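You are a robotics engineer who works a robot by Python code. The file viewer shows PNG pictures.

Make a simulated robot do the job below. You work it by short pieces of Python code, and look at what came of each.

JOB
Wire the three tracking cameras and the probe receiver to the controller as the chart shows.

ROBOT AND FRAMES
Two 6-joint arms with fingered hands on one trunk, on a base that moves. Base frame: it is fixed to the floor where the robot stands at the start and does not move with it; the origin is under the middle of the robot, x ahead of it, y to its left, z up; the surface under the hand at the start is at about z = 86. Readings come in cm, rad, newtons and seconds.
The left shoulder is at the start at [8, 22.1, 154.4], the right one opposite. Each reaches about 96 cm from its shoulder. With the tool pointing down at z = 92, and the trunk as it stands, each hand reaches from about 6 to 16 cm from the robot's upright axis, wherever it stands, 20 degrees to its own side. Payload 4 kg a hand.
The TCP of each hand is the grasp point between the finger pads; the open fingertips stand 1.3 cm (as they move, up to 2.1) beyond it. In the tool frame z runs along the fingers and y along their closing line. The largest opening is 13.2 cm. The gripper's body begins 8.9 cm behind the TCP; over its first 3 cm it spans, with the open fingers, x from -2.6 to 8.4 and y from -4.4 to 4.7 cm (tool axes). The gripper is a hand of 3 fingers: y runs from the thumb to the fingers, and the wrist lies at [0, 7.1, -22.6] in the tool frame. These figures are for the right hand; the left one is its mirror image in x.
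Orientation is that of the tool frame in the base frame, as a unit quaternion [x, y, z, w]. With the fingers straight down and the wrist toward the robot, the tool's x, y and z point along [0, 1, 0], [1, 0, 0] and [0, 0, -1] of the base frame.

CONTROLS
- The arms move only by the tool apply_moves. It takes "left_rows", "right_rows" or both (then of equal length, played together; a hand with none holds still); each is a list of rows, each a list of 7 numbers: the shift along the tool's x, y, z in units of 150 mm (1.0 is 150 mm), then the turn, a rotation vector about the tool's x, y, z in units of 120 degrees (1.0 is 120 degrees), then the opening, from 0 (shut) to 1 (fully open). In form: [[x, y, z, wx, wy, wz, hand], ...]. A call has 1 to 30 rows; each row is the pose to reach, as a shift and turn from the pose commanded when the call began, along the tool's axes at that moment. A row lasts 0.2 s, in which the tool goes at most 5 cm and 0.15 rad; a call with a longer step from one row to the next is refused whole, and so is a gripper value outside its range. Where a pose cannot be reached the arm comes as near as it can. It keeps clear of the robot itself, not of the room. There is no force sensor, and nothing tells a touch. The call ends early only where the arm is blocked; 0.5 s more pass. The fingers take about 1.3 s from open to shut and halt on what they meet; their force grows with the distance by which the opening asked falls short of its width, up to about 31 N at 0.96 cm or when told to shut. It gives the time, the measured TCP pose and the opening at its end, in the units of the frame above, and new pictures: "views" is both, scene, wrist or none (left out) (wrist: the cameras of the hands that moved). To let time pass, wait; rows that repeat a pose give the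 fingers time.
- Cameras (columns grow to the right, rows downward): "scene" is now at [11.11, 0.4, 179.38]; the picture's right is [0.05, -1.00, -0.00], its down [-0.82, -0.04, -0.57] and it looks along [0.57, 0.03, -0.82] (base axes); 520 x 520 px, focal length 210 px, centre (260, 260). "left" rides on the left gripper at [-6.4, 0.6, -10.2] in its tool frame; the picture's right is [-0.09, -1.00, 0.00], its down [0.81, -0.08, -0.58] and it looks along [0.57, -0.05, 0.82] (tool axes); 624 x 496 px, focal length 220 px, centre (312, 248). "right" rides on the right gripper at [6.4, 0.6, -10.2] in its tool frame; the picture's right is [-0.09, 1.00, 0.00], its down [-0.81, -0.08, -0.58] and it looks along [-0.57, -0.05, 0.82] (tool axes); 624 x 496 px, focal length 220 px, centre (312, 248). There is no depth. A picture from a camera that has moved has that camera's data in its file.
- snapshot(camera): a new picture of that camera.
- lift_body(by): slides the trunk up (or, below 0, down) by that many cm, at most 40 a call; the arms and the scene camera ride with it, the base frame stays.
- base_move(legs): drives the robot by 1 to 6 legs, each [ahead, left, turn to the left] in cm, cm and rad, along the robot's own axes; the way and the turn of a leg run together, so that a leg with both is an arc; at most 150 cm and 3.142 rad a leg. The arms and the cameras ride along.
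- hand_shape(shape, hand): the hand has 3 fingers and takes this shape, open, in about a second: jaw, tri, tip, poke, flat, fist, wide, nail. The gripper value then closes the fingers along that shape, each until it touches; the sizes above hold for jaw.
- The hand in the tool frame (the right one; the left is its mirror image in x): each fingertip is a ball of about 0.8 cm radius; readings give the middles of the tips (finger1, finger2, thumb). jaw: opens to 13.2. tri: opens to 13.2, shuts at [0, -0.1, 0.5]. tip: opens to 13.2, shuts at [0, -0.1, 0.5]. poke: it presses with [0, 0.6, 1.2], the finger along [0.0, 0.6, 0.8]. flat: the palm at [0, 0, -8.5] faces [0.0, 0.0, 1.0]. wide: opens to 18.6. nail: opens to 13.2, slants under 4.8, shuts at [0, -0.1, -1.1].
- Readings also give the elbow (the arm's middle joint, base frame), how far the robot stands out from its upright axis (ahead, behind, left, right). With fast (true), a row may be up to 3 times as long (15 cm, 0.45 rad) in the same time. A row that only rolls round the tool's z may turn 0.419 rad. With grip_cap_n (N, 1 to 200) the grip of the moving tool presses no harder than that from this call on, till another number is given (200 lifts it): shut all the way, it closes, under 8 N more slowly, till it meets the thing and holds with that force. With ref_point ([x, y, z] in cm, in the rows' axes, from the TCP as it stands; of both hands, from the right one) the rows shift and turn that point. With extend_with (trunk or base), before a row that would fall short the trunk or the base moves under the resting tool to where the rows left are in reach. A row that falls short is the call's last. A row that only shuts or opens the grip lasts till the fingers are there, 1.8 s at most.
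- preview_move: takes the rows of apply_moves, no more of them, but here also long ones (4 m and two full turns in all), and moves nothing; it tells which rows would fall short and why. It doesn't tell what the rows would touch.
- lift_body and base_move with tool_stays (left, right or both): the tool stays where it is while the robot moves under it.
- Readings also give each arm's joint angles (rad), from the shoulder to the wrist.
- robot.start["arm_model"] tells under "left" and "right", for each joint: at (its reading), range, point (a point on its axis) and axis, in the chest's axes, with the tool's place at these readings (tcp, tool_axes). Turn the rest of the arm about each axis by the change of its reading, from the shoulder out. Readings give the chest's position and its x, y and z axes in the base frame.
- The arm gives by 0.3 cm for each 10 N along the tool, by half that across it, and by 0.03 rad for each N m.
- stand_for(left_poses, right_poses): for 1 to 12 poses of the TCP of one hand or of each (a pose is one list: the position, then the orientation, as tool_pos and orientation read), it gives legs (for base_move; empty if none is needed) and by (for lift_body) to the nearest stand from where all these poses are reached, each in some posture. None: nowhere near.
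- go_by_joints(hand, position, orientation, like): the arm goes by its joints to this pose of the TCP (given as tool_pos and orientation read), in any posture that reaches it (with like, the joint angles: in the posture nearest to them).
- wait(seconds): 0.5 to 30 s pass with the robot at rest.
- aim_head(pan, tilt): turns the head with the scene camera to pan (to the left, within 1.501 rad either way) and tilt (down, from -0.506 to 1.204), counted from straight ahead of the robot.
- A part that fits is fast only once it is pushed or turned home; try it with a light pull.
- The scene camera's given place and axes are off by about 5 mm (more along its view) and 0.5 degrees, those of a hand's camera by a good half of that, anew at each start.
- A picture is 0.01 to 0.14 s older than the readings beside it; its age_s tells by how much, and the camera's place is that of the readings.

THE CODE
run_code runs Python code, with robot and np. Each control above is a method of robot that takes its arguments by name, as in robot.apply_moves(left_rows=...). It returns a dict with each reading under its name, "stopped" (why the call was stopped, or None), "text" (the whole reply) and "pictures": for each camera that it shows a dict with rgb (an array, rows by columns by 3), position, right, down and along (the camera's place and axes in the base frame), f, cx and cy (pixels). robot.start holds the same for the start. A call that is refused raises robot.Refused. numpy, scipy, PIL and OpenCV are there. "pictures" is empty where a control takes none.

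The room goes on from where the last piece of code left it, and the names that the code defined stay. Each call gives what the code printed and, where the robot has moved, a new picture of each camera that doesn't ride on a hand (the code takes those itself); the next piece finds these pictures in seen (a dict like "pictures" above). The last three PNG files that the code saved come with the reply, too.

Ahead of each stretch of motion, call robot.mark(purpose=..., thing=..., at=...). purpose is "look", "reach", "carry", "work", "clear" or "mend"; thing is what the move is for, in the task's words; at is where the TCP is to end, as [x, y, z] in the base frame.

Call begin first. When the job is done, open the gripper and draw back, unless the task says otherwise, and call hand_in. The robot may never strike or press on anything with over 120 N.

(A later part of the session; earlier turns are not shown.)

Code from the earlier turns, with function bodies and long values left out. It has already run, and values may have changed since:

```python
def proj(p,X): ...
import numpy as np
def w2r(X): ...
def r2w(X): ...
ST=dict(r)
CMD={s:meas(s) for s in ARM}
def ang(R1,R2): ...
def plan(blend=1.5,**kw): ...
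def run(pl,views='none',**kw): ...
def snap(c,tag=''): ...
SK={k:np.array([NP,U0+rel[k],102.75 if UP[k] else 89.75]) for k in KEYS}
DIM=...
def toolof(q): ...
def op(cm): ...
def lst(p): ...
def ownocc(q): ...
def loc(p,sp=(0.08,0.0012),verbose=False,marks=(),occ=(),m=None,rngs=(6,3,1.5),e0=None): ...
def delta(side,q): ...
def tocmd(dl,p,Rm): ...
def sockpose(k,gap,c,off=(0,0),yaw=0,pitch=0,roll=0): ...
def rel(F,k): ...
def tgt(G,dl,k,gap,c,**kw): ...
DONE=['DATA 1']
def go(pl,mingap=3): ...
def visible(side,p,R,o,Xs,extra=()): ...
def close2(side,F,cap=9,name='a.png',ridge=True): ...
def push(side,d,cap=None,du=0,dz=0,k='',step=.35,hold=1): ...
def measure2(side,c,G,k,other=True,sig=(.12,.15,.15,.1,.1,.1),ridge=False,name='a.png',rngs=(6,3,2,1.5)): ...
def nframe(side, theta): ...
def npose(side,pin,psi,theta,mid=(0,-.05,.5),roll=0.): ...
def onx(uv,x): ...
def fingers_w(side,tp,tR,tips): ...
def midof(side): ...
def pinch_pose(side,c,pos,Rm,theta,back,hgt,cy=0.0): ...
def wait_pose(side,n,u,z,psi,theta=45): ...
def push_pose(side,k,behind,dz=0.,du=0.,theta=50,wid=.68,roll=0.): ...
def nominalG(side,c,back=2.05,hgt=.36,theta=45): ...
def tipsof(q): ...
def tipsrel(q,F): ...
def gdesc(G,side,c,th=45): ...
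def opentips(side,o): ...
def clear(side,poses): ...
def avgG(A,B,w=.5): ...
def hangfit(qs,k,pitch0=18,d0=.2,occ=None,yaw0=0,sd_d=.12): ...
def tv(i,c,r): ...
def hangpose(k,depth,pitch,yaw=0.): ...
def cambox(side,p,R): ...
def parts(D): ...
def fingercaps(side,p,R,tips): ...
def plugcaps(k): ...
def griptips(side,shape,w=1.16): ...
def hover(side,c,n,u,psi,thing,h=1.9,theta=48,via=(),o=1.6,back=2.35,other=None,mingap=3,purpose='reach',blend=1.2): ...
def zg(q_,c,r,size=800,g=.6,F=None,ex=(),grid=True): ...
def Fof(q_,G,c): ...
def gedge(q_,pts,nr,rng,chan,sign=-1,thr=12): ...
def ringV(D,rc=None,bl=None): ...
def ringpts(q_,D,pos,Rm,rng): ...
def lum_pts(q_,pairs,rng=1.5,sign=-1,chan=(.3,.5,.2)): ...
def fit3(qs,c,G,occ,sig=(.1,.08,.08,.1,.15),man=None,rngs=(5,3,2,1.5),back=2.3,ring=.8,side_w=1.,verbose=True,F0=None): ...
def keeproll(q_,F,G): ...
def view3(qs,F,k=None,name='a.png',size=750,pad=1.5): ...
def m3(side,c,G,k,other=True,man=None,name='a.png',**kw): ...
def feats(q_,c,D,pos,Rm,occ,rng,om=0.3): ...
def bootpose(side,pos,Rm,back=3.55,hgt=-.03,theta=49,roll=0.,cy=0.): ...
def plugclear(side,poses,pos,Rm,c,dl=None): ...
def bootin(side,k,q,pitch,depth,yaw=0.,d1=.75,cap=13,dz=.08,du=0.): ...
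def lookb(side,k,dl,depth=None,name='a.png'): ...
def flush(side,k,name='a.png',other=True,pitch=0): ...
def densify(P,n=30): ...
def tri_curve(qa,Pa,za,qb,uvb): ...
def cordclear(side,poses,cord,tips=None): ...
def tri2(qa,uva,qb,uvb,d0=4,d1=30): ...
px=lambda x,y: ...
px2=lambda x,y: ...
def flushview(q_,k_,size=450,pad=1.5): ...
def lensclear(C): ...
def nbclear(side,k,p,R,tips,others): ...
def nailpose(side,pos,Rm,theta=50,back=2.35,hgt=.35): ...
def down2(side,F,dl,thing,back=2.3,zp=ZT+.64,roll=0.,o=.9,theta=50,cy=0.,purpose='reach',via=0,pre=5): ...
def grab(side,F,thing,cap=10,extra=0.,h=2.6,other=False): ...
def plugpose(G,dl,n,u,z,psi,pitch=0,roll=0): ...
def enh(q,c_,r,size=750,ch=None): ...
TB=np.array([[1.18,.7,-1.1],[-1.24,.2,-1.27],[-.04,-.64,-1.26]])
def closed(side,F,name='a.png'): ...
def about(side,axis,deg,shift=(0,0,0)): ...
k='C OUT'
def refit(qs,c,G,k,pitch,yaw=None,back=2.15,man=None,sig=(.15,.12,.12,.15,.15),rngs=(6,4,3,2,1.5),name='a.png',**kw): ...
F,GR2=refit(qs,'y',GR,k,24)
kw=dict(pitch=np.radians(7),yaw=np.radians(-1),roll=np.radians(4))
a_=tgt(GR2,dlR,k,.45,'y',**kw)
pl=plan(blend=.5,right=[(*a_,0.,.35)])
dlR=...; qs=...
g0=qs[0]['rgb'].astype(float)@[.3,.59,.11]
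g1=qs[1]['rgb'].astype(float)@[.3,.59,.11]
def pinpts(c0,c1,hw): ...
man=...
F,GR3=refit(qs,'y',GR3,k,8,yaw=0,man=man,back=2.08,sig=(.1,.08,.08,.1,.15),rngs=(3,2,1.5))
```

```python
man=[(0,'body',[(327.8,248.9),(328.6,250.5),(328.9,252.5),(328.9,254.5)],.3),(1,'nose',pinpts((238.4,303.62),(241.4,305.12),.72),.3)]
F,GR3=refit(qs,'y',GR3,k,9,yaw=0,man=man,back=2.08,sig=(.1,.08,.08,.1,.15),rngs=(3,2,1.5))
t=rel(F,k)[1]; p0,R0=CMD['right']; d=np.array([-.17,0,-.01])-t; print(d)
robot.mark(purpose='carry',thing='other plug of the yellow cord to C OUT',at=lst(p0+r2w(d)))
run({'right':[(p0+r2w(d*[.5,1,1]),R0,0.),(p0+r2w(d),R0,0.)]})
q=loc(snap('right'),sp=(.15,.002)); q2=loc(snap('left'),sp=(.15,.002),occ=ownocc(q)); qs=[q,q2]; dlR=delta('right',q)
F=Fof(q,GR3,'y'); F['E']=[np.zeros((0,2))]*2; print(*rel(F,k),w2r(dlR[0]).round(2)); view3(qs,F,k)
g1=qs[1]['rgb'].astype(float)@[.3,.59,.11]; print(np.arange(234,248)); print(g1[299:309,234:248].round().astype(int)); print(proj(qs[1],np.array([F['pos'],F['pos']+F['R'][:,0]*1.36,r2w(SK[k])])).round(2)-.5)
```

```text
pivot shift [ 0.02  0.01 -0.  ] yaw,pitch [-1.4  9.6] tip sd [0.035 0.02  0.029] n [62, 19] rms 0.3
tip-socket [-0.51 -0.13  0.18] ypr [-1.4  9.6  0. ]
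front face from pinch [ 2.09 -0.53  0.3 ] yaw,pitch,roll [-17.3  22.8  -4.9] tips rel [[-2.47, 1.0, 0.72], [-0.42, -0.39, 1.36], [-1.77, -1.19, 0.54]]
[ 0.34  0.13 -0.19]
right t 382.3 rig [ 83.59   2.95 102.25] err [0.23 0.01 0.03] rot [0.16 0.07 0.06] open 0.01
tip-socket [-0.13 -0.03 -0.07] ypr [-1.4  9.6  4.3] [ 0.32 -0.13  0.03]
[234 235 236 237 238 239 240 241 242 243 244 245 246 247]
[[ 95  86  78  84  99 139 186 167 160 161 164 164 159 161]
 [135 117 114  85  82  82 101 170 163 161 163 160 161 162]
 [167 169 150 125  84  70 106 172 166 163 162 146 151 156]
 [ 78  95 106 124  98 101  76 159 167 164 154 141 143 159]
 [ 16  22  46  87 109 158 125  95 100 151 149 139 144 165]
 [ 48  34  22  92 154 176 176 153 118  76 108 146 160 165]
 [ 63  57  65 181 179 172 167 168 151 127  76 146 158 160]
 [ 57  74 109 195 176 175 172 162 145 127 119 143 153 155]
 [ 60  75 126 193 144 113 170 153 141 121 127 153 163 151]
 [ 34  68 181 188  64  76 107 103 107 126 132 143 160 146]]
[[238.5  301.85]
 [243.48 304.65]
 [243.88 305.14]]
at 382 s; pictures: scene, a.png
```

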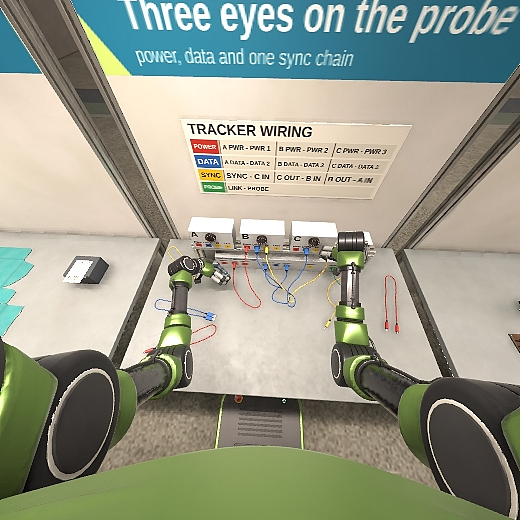

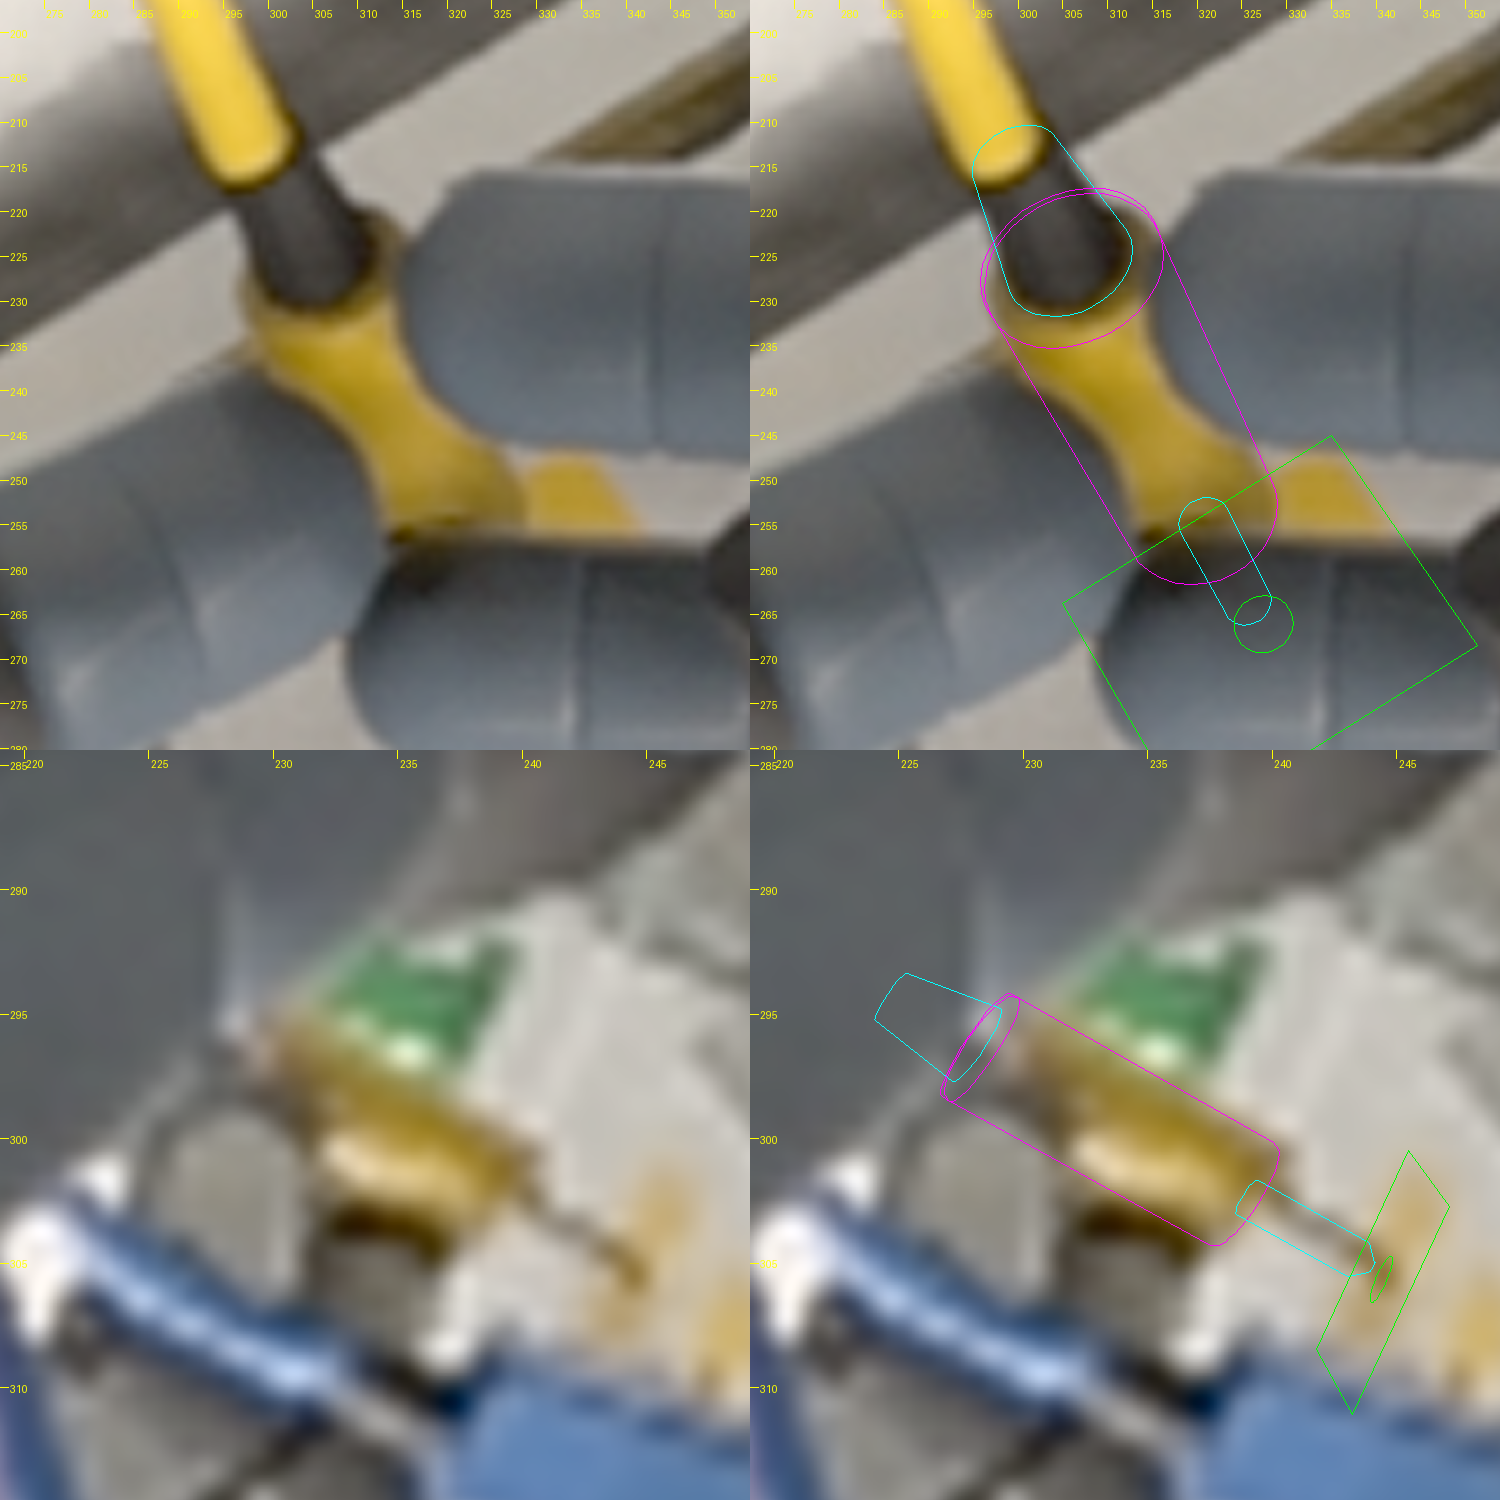

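```python
p0,R0=CMD['right']; robot.mark(purpose='work',thing='plug into C OUT',at=lst(p0+r2w([.75,0,.14])))
run({'right':[(p0+r2w(v),R0,0.) for v in ([.1,.03,.07],[.3,.04,.09],[.52,.04,.11],[.72,.04,.12],[.72,.04,.12])]})
q=loc(snap('right'),sp=(.15,.002)); q2=loc(snap('left'),sp=(.15,.002),occ=ownocc(q)); qs=[q,q2]; occ=[ownocc(q),ownocc(q)+ownocc(q2)]
print('lag',w2r(delta('right',q)[0]-dlR[0]).round(2),'if unmoved',rel(Fof(q,GR3,'y'),k)[1],ST['right_fingertips'])
Fh=hangfit(qs,k,10,.3,occ=occ,sd_d=.2); view3(qs,Fh,k); print(tipsrel(q,Fh).round(2).tolist())
```

```text
right t 383.9 rig [ 84.19   2.98 102.23] err [ 0.11  0.   -0.11] rot [0.16 0.07 0.06] open 0.01
lag [-0.09  0.03 -0.1 ] if unmoved [ 0.51  0.04 -0.05] [[1.29, 1.02, -0.99], [-1.17, 0.44, -1.27], [-0.07, -0.73, -1.25]]
y mid [ 83.79   3.   102.22] ypr [-1.5 11.   0. ] sd [0.05 0.01 0.02] [0.3 0.8 0. ] n [51, 10] rms 0.22 bias [-0.1   0.03] bw 0.69
('tip-socket', array([0.12, 0.  , 0.  ]), 'ypr', array([-1.5, 11. ,  0. ]))
[[-2.09, 1.05, 0.69], [-0.06, -0.37, 1.27], [-1.3, -1.05, 0.42]]
at 384 s; pictures: scene, a.png
```

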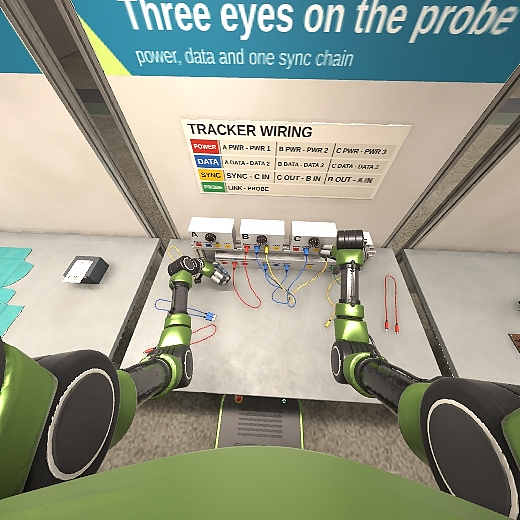

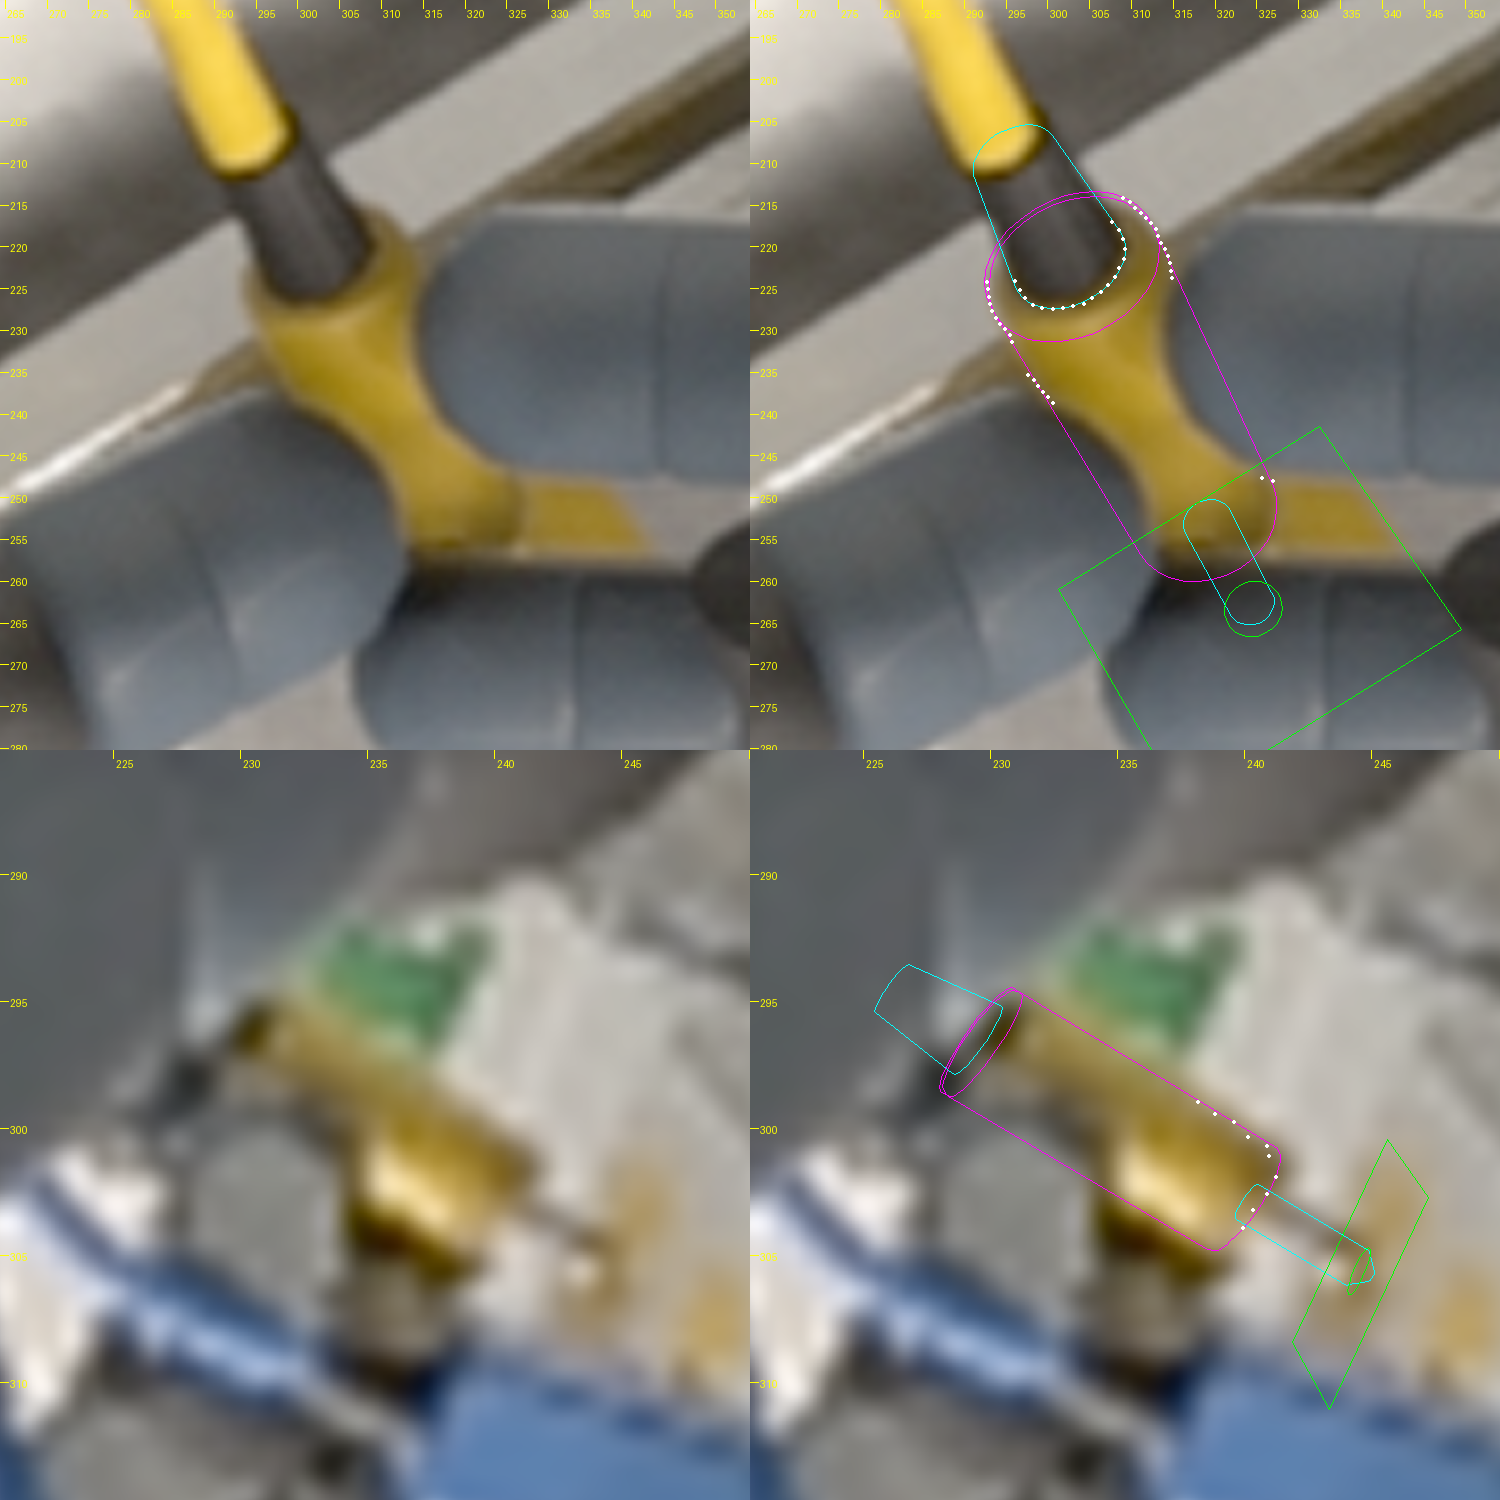

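```python
print(nbclear('right',k,*toolof(q),ST['right_fingertips'],DONE))
p0,R0=CMD['right']; robot.mark(purpose='work',thing='plug into C OUT',at=lst(p0+r2w([.3,0,.33])))
run({'right':[(p0+r2w(v),R0,0.) for v in ([.03,0,.12],[.1,0,.25],[.2,0,.33],[.3,0,.33],[.3,0,.33])]},grip_cap_n=13)
def hl(side,k,pitch,depth,dl=None,name='a.png',other=True,yaw=0):
    o='left' if side=='right' else 'right'; q=loc(snap(side),sp=(.15,.002)); qs=[q]; occ=[ownocc(q)]
    if other: q2=loc(snap(o),sp=(.15,.002),occ=occ[0]); qs.append(q2); occ.append(occ[0]+ownocc(q2))
    if dl is not None: print('lag',w2r(delta(side,q)[0]-dl[0]).round(2))
    Fh=hangfit(qs,k,pitch,depth,occ=occ,sd_d=.2,yaw0=yaw); view3(qs,Fh,k,name); print(tipsrel(q,Fh).round(2).tolist(),ST[side+'_fingertips']); return Fh,qs
Fh,qs=hl('right',k,6,.25,dlR)
```

```text
({'C DATA': [4.06, 4.67]}, 'panel', 0.54, 'lens', 1.75)
right t 385.0 rig [ 84.42   2.92 102.78] err [ 0.04 -0.05  0.11] rot [0.27 0.18 0.11] open 0.01
lag [-0.22 -0.01  0.03]
y mid [ 83.92   3.07 102.64] ypr [-2.6  2.6 -0. ] sd [0.04 0.01 0.02] [0.4 0.4 0. ] n [59, 15] rms 0.31 bias [-0.06  0.06] bw 0.71
('tip-socket', array([0.3 , 0.01, 0.02]), 'ypr', array([-2.6,  2.6, -0. ]))
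[[-1.99, 0.98, 0.66], [-0.33, -0.72, 1.52], [-1.45, -1.25, 0.5]] [[1.14, 1.11, -0.92], [-1.17, 0.2, -1.43], [0.02, -0.82, -1.37]]
at 385 s; pictures: scene, a.png
```

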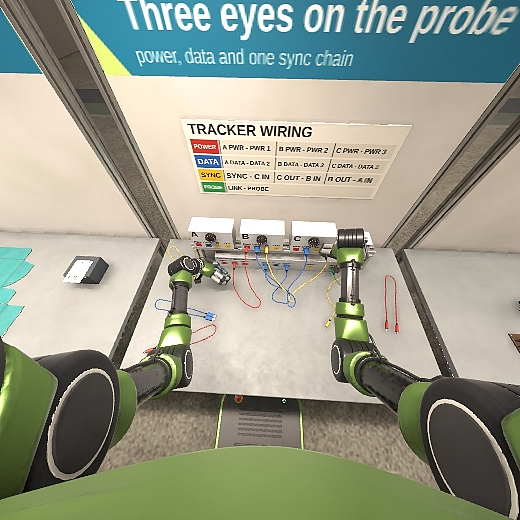

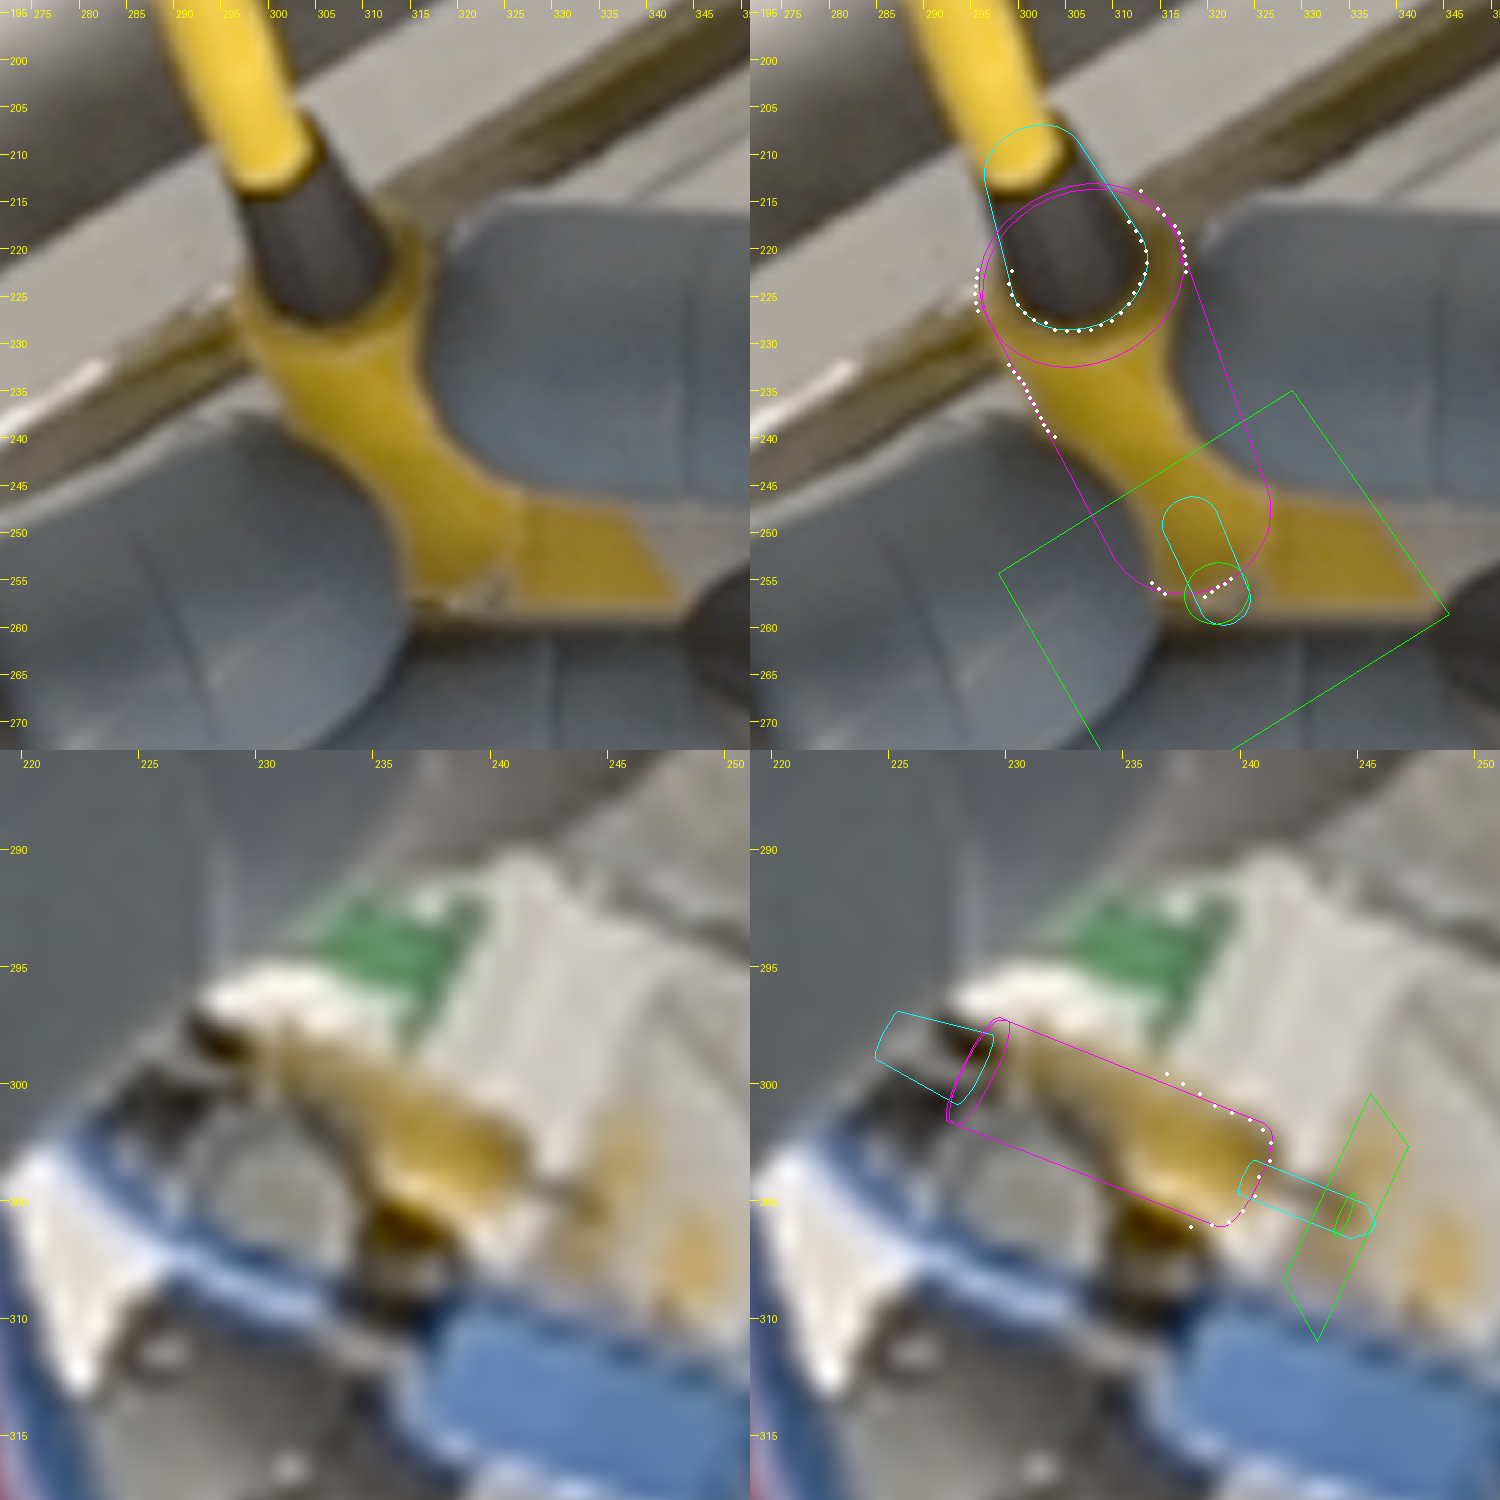

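```python
p0,R0=CMD['right']; robot.mark(purpose='reach',thing='boot of the yellow plug in C OUT',at=lst(p0+r2w([-2.2,0,-.6])))
run({'right':[(p0+r2w([-.22,0,0]),R0,0.),(p0+r2w([-.22,0,0]),R0,op(1.15))]})
Fh,qs=hl('right',k,8,.3); dl=delta('right',qs[0])
for ro in (0,):
    bp=bootpose('right',Fh['pos'],Fh['R'],roll=ro,back=3.6); sp=bootpose('right',*sockpose(k,-1.36,'y'),back=3.5,roll=ro)
    print(ro,'grip',nbclear('right',k,*bp,opentips('right',.95),DONE),'seated',nbclear('right',k,*sp,TB,DONE),'turn',np.degrees(ang(CMD['right'][1],tocmd(dl,*bp)[1])).round(1))
bp=tocmd(dl,*bp); pl=plan(blend=.5,right=[(*bp,op(.95),.35)]); print(plugclear('right',pl['right'],Fh['pos'],Fh['R'],'y',dl))
```

```text
right t 386.4 rig [ 84.38   2.93 102.78] err [ 0.22 -0.04  0.11] rot [0.16 0.07 0.06] open 1.12
y mid [ 83.98   3.13 102.53] ypr [-3.9  5.6 -0. ] sd [0.04 0.01 0.02] [0.3 0.4 0. ] n [84, 19] rms 0.35 bias [-0.13  0.07] bw 0.74
('tip-socket', array([0.35, 0.02, 0.05]), 'ypr', array([-3.9,  5.6, -0. ]))
[[-2.15, 1.13, 0.97], [0.01, 0.31, 1.77], [-1.51, -1.74, 0.25]] [[1.22, 1.36, -1.02], [-1.22, 1.28, -1.1], [0.02, -1.37, -1.22]]
0 grip ({'C DATA': [3.31, 3.48]}, 'panel', 1.99, 'lens', 2.17) seated ({'C DATA': [3.92, 4.35]}, 'panel', 1.32, 'lens', 2.18) turn 34.7
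[0.14, 0.12, 0.11, 0.09, 0.08, 0.08, 0.08, 0.09, 0.11, 0.13, 0.16, 0.19, 0.23, 0.25]
at 386 s; pictures: scene, a.png
```

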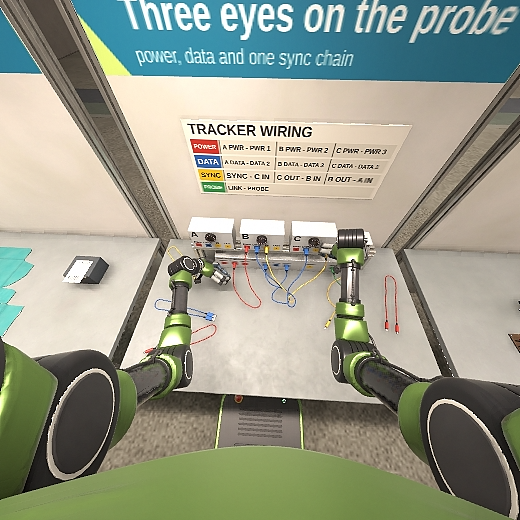

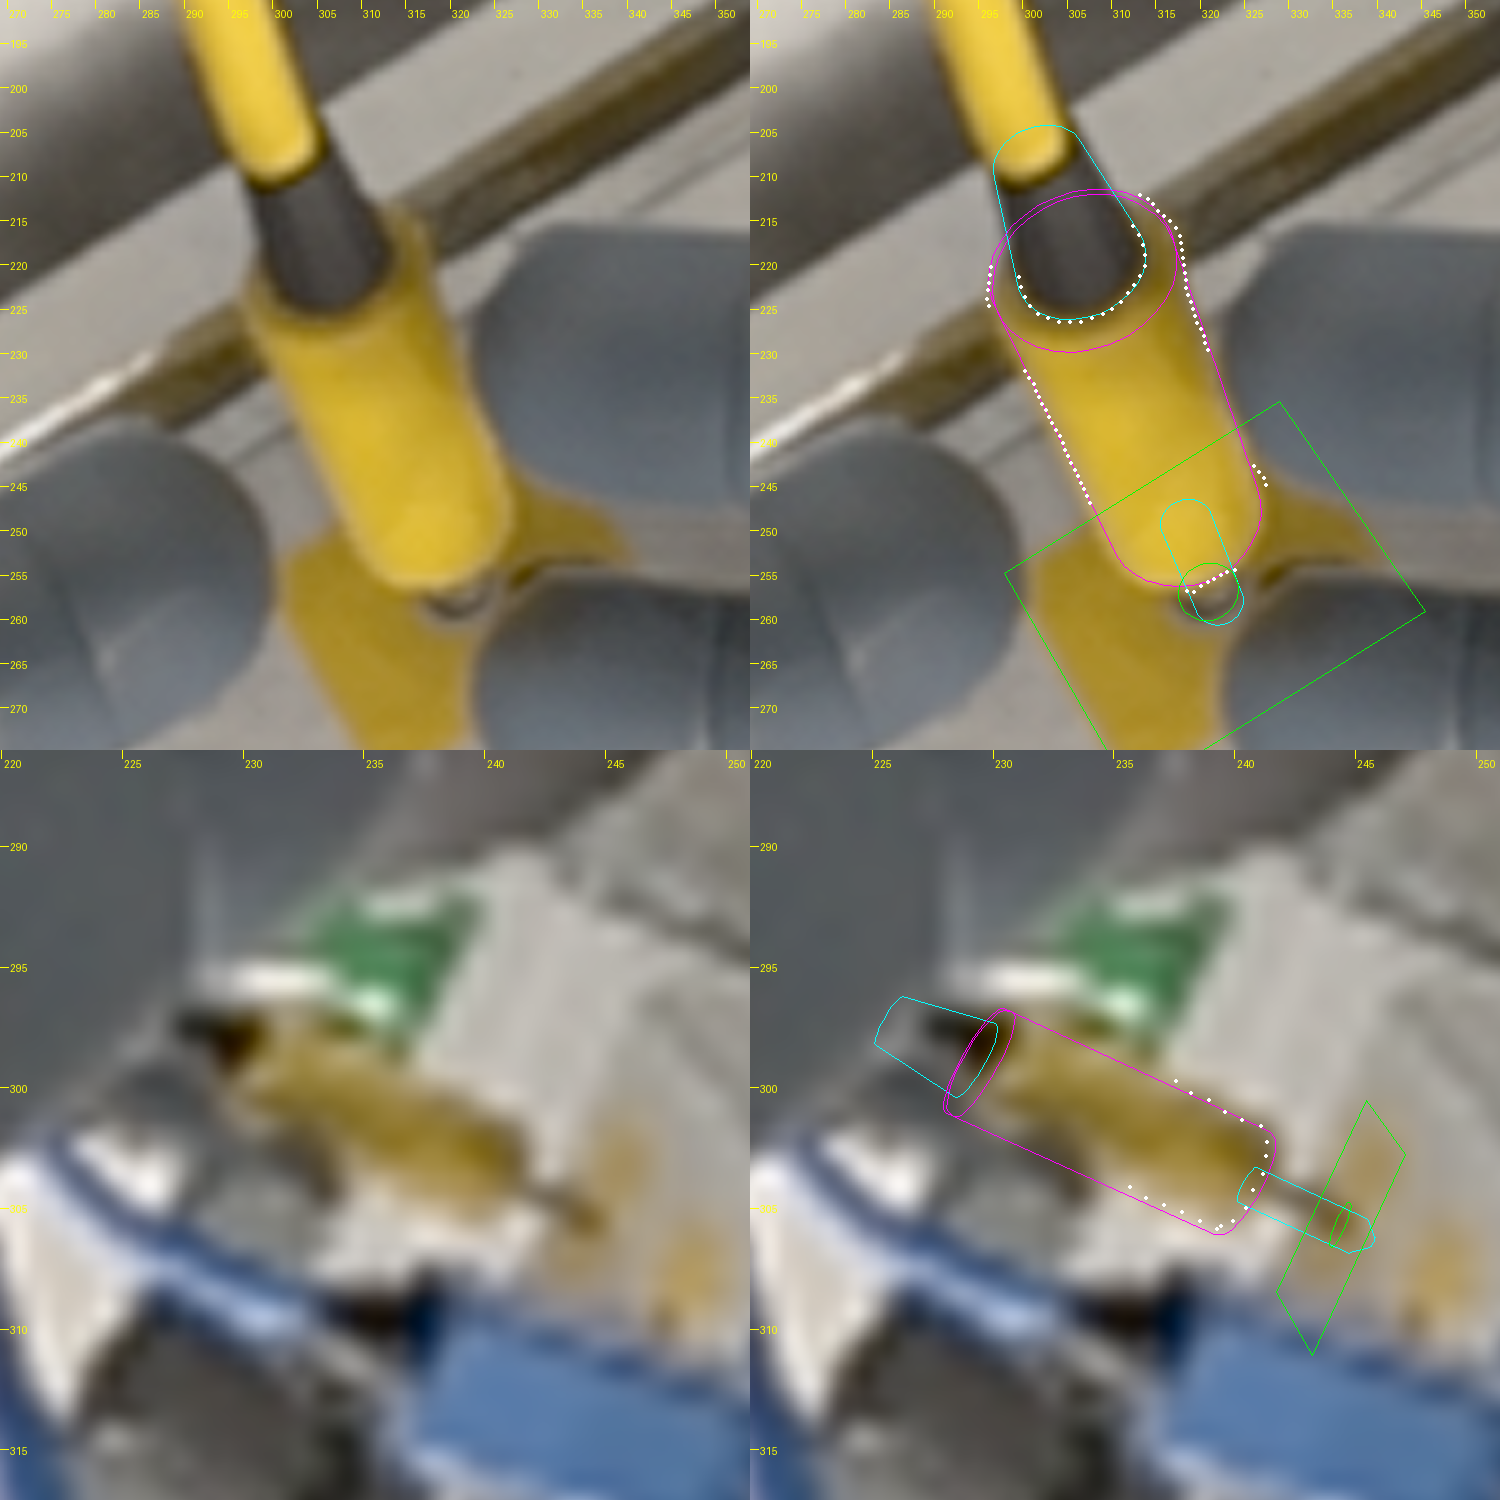

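```python
bp=tocmd(dl,*bootpose('right',Fh['pos'],Fh['R'],back=3.62,hgt=-.08,cy=-.05,theta=47)); pl=plan(blend=.5,right=[(*bp,op(1.),.5)]); print(plugclear('right',pl['right'],Fh['pos'],Fh['R'],'y',dl))
robot.mark(purpose='reach',thing='boot of the yellow plug in C OUT',at=lst(bp[0])); run(pl)
Fh,qs=hl('right',k,6,.35,yaw=-4)
```

```text
[0.13, 0.11, 0.08, 0.06, 0.06, 0.08, 0.1, 0.14, 0.19, 0.18]
right t 389.1 rig [ 82.6    2.94 102.24] err [0.18 0.04 0.12] rot [-0.04 -0.05 -0.  ] open 1.05
y mid [ 83.96   3.16 102.5 ] ypr [-5.2  5.7 -0. ] sd [0.05 0.02 0.01] [0.6 0.5 0. ] n [36, 27] rms 0.24 bias [-0.12  0.05] bw 0.73
('tip-socket', array([ 0.32, -0.02,  0.03]), 'ypr', array([-5.2,  5.7, -0. ]))
[[-3.5, 1.32, -0.01], [-2.16, 0.03, 1.62], [-4.02, -1.6, -0.23]] [[1.25, 1.16, -1.01], [-1.22, 1.28, -1.1], [0.03, -1.5, -1.24]]
at 389 s; pictures: scene, a.png
```

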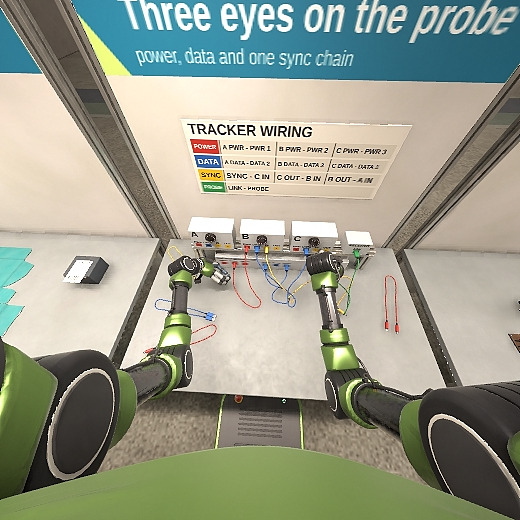

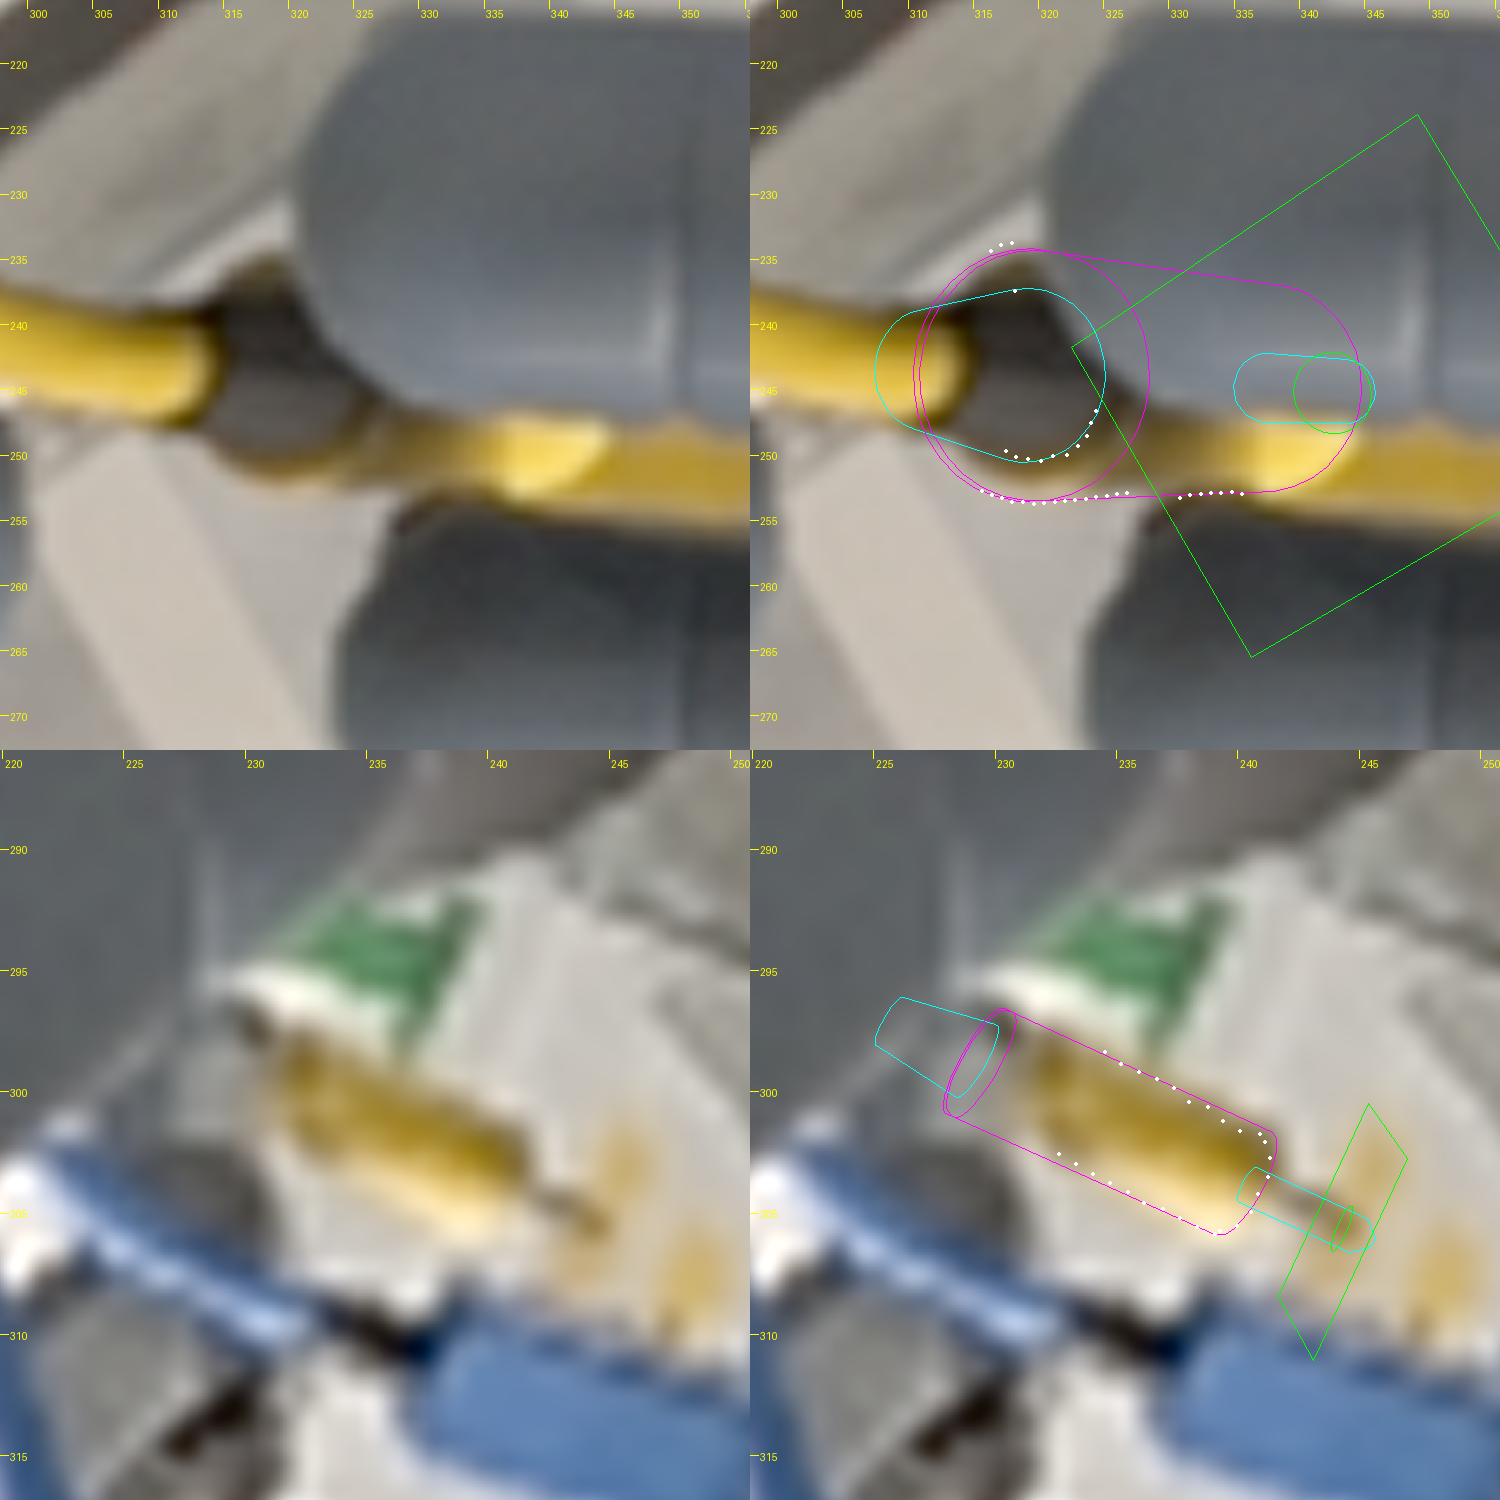

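```python
Gb,dl=bootin('right',k,qs[0],5.7,.33,yaw=-5,d1=1.1,dz=0.)
qs=lookb('right',k,dl)
```

```text
right t 390.1 rig [ 82.63   2.97 102.25] err [0.21 0.06 0.13] rot [-0.04 -0.05 -0.  ] open 0.01
tips [[1.27, 0.64, -1.12], [-1.19, 0.2, -1.28], [0.01, -0.51, -1.3]]
right t 391.9 rig [ 83.21   2.41 102.47] err [-0.44 -0.16 -0.04] rot [-0.17  0.38  0.25] open 0.01
lag [-0.51 -0.16 -0.08] tips [[1.27, 0.64, -1.12], [-1.19, 0.2, -1.28], [0.01, -0.51, -1.3]] rel seated plug [[-4.1, 0.77, -0.22], [-3.03, -0.97, 1.23], [-3.95, -0.93, 0.14]]
at 392 s; pictures: scene, a.png
```

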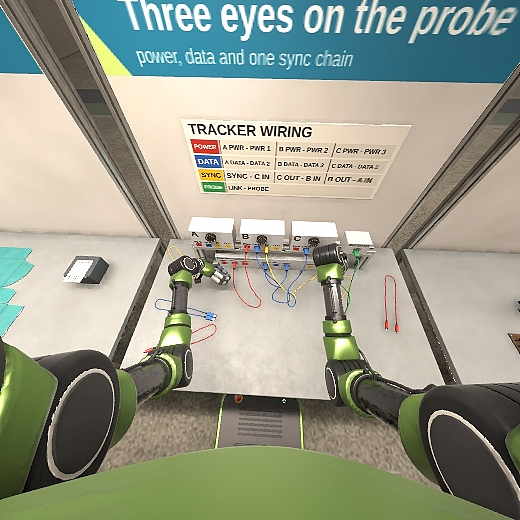

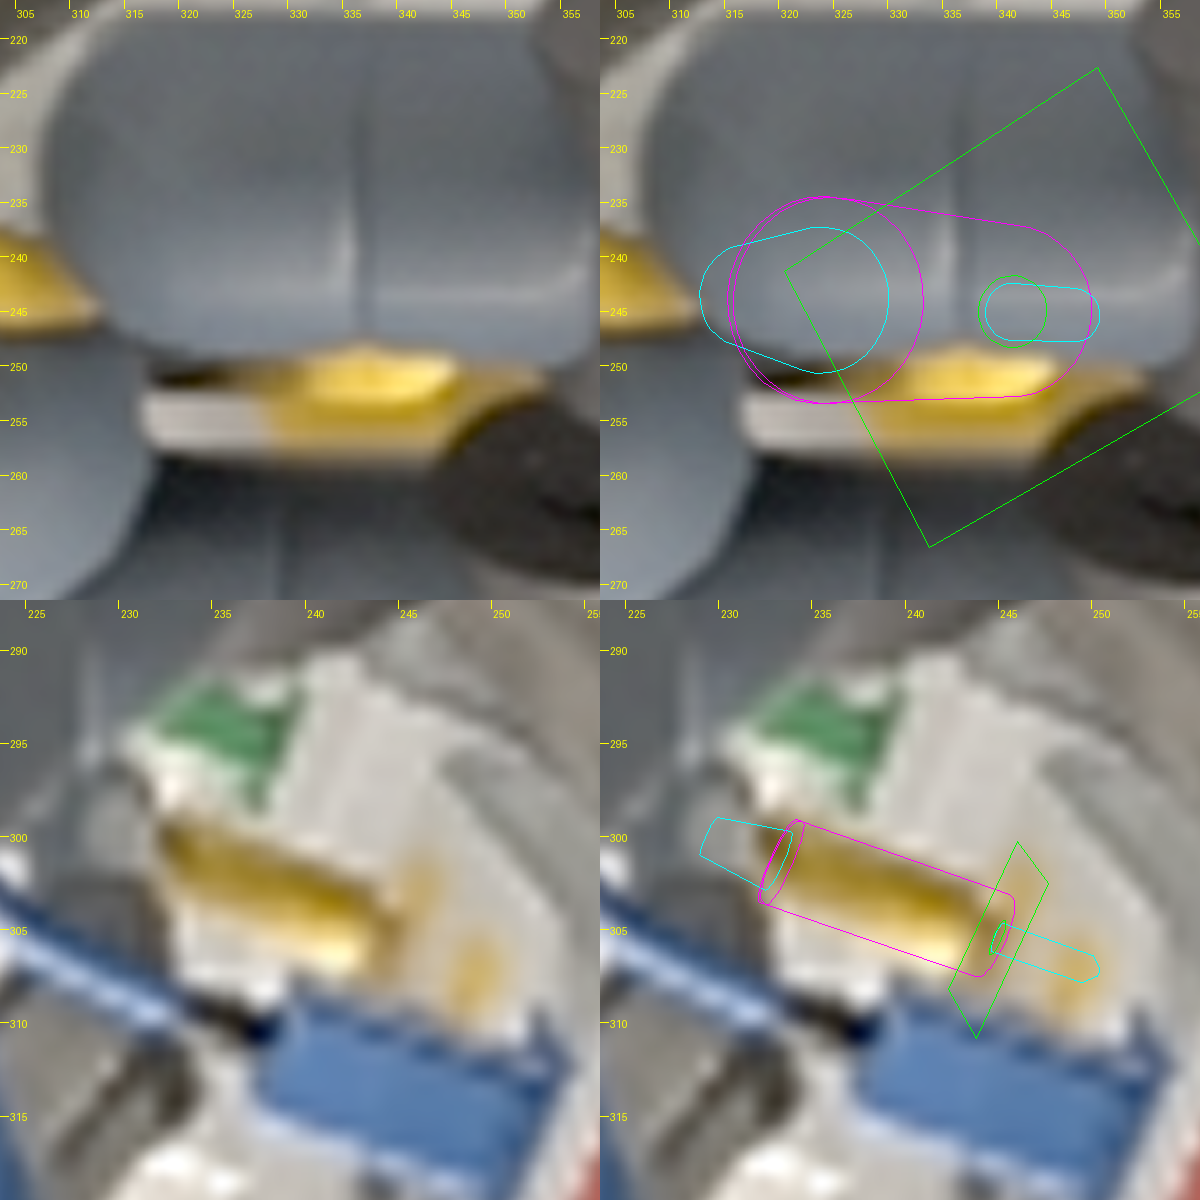

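```python
push('right',.7,du=.1,dz=.05,k=k,step=.27)
qs=lookb('right',k,dl)
```

```text
right t 392.9 rig [ 83.85   2.56 102.6 ] err [-0.5  -0.11  0.04] rot [-0.23  0.28  0.06] open 0.01
lag [-0.68 -0.08 -0.09] tips [[1.12, 0.56, -1.09], [-1.19, 0.2, -1.28], [0.1, -0.53, -1.41]] rel seated plug [[-3.5, 0.8, -0.14], [-2.51, -0.79, 1.27], [-3.56, -0.71, 0.19]]
at 393 s; pictures: scene, a.png
```

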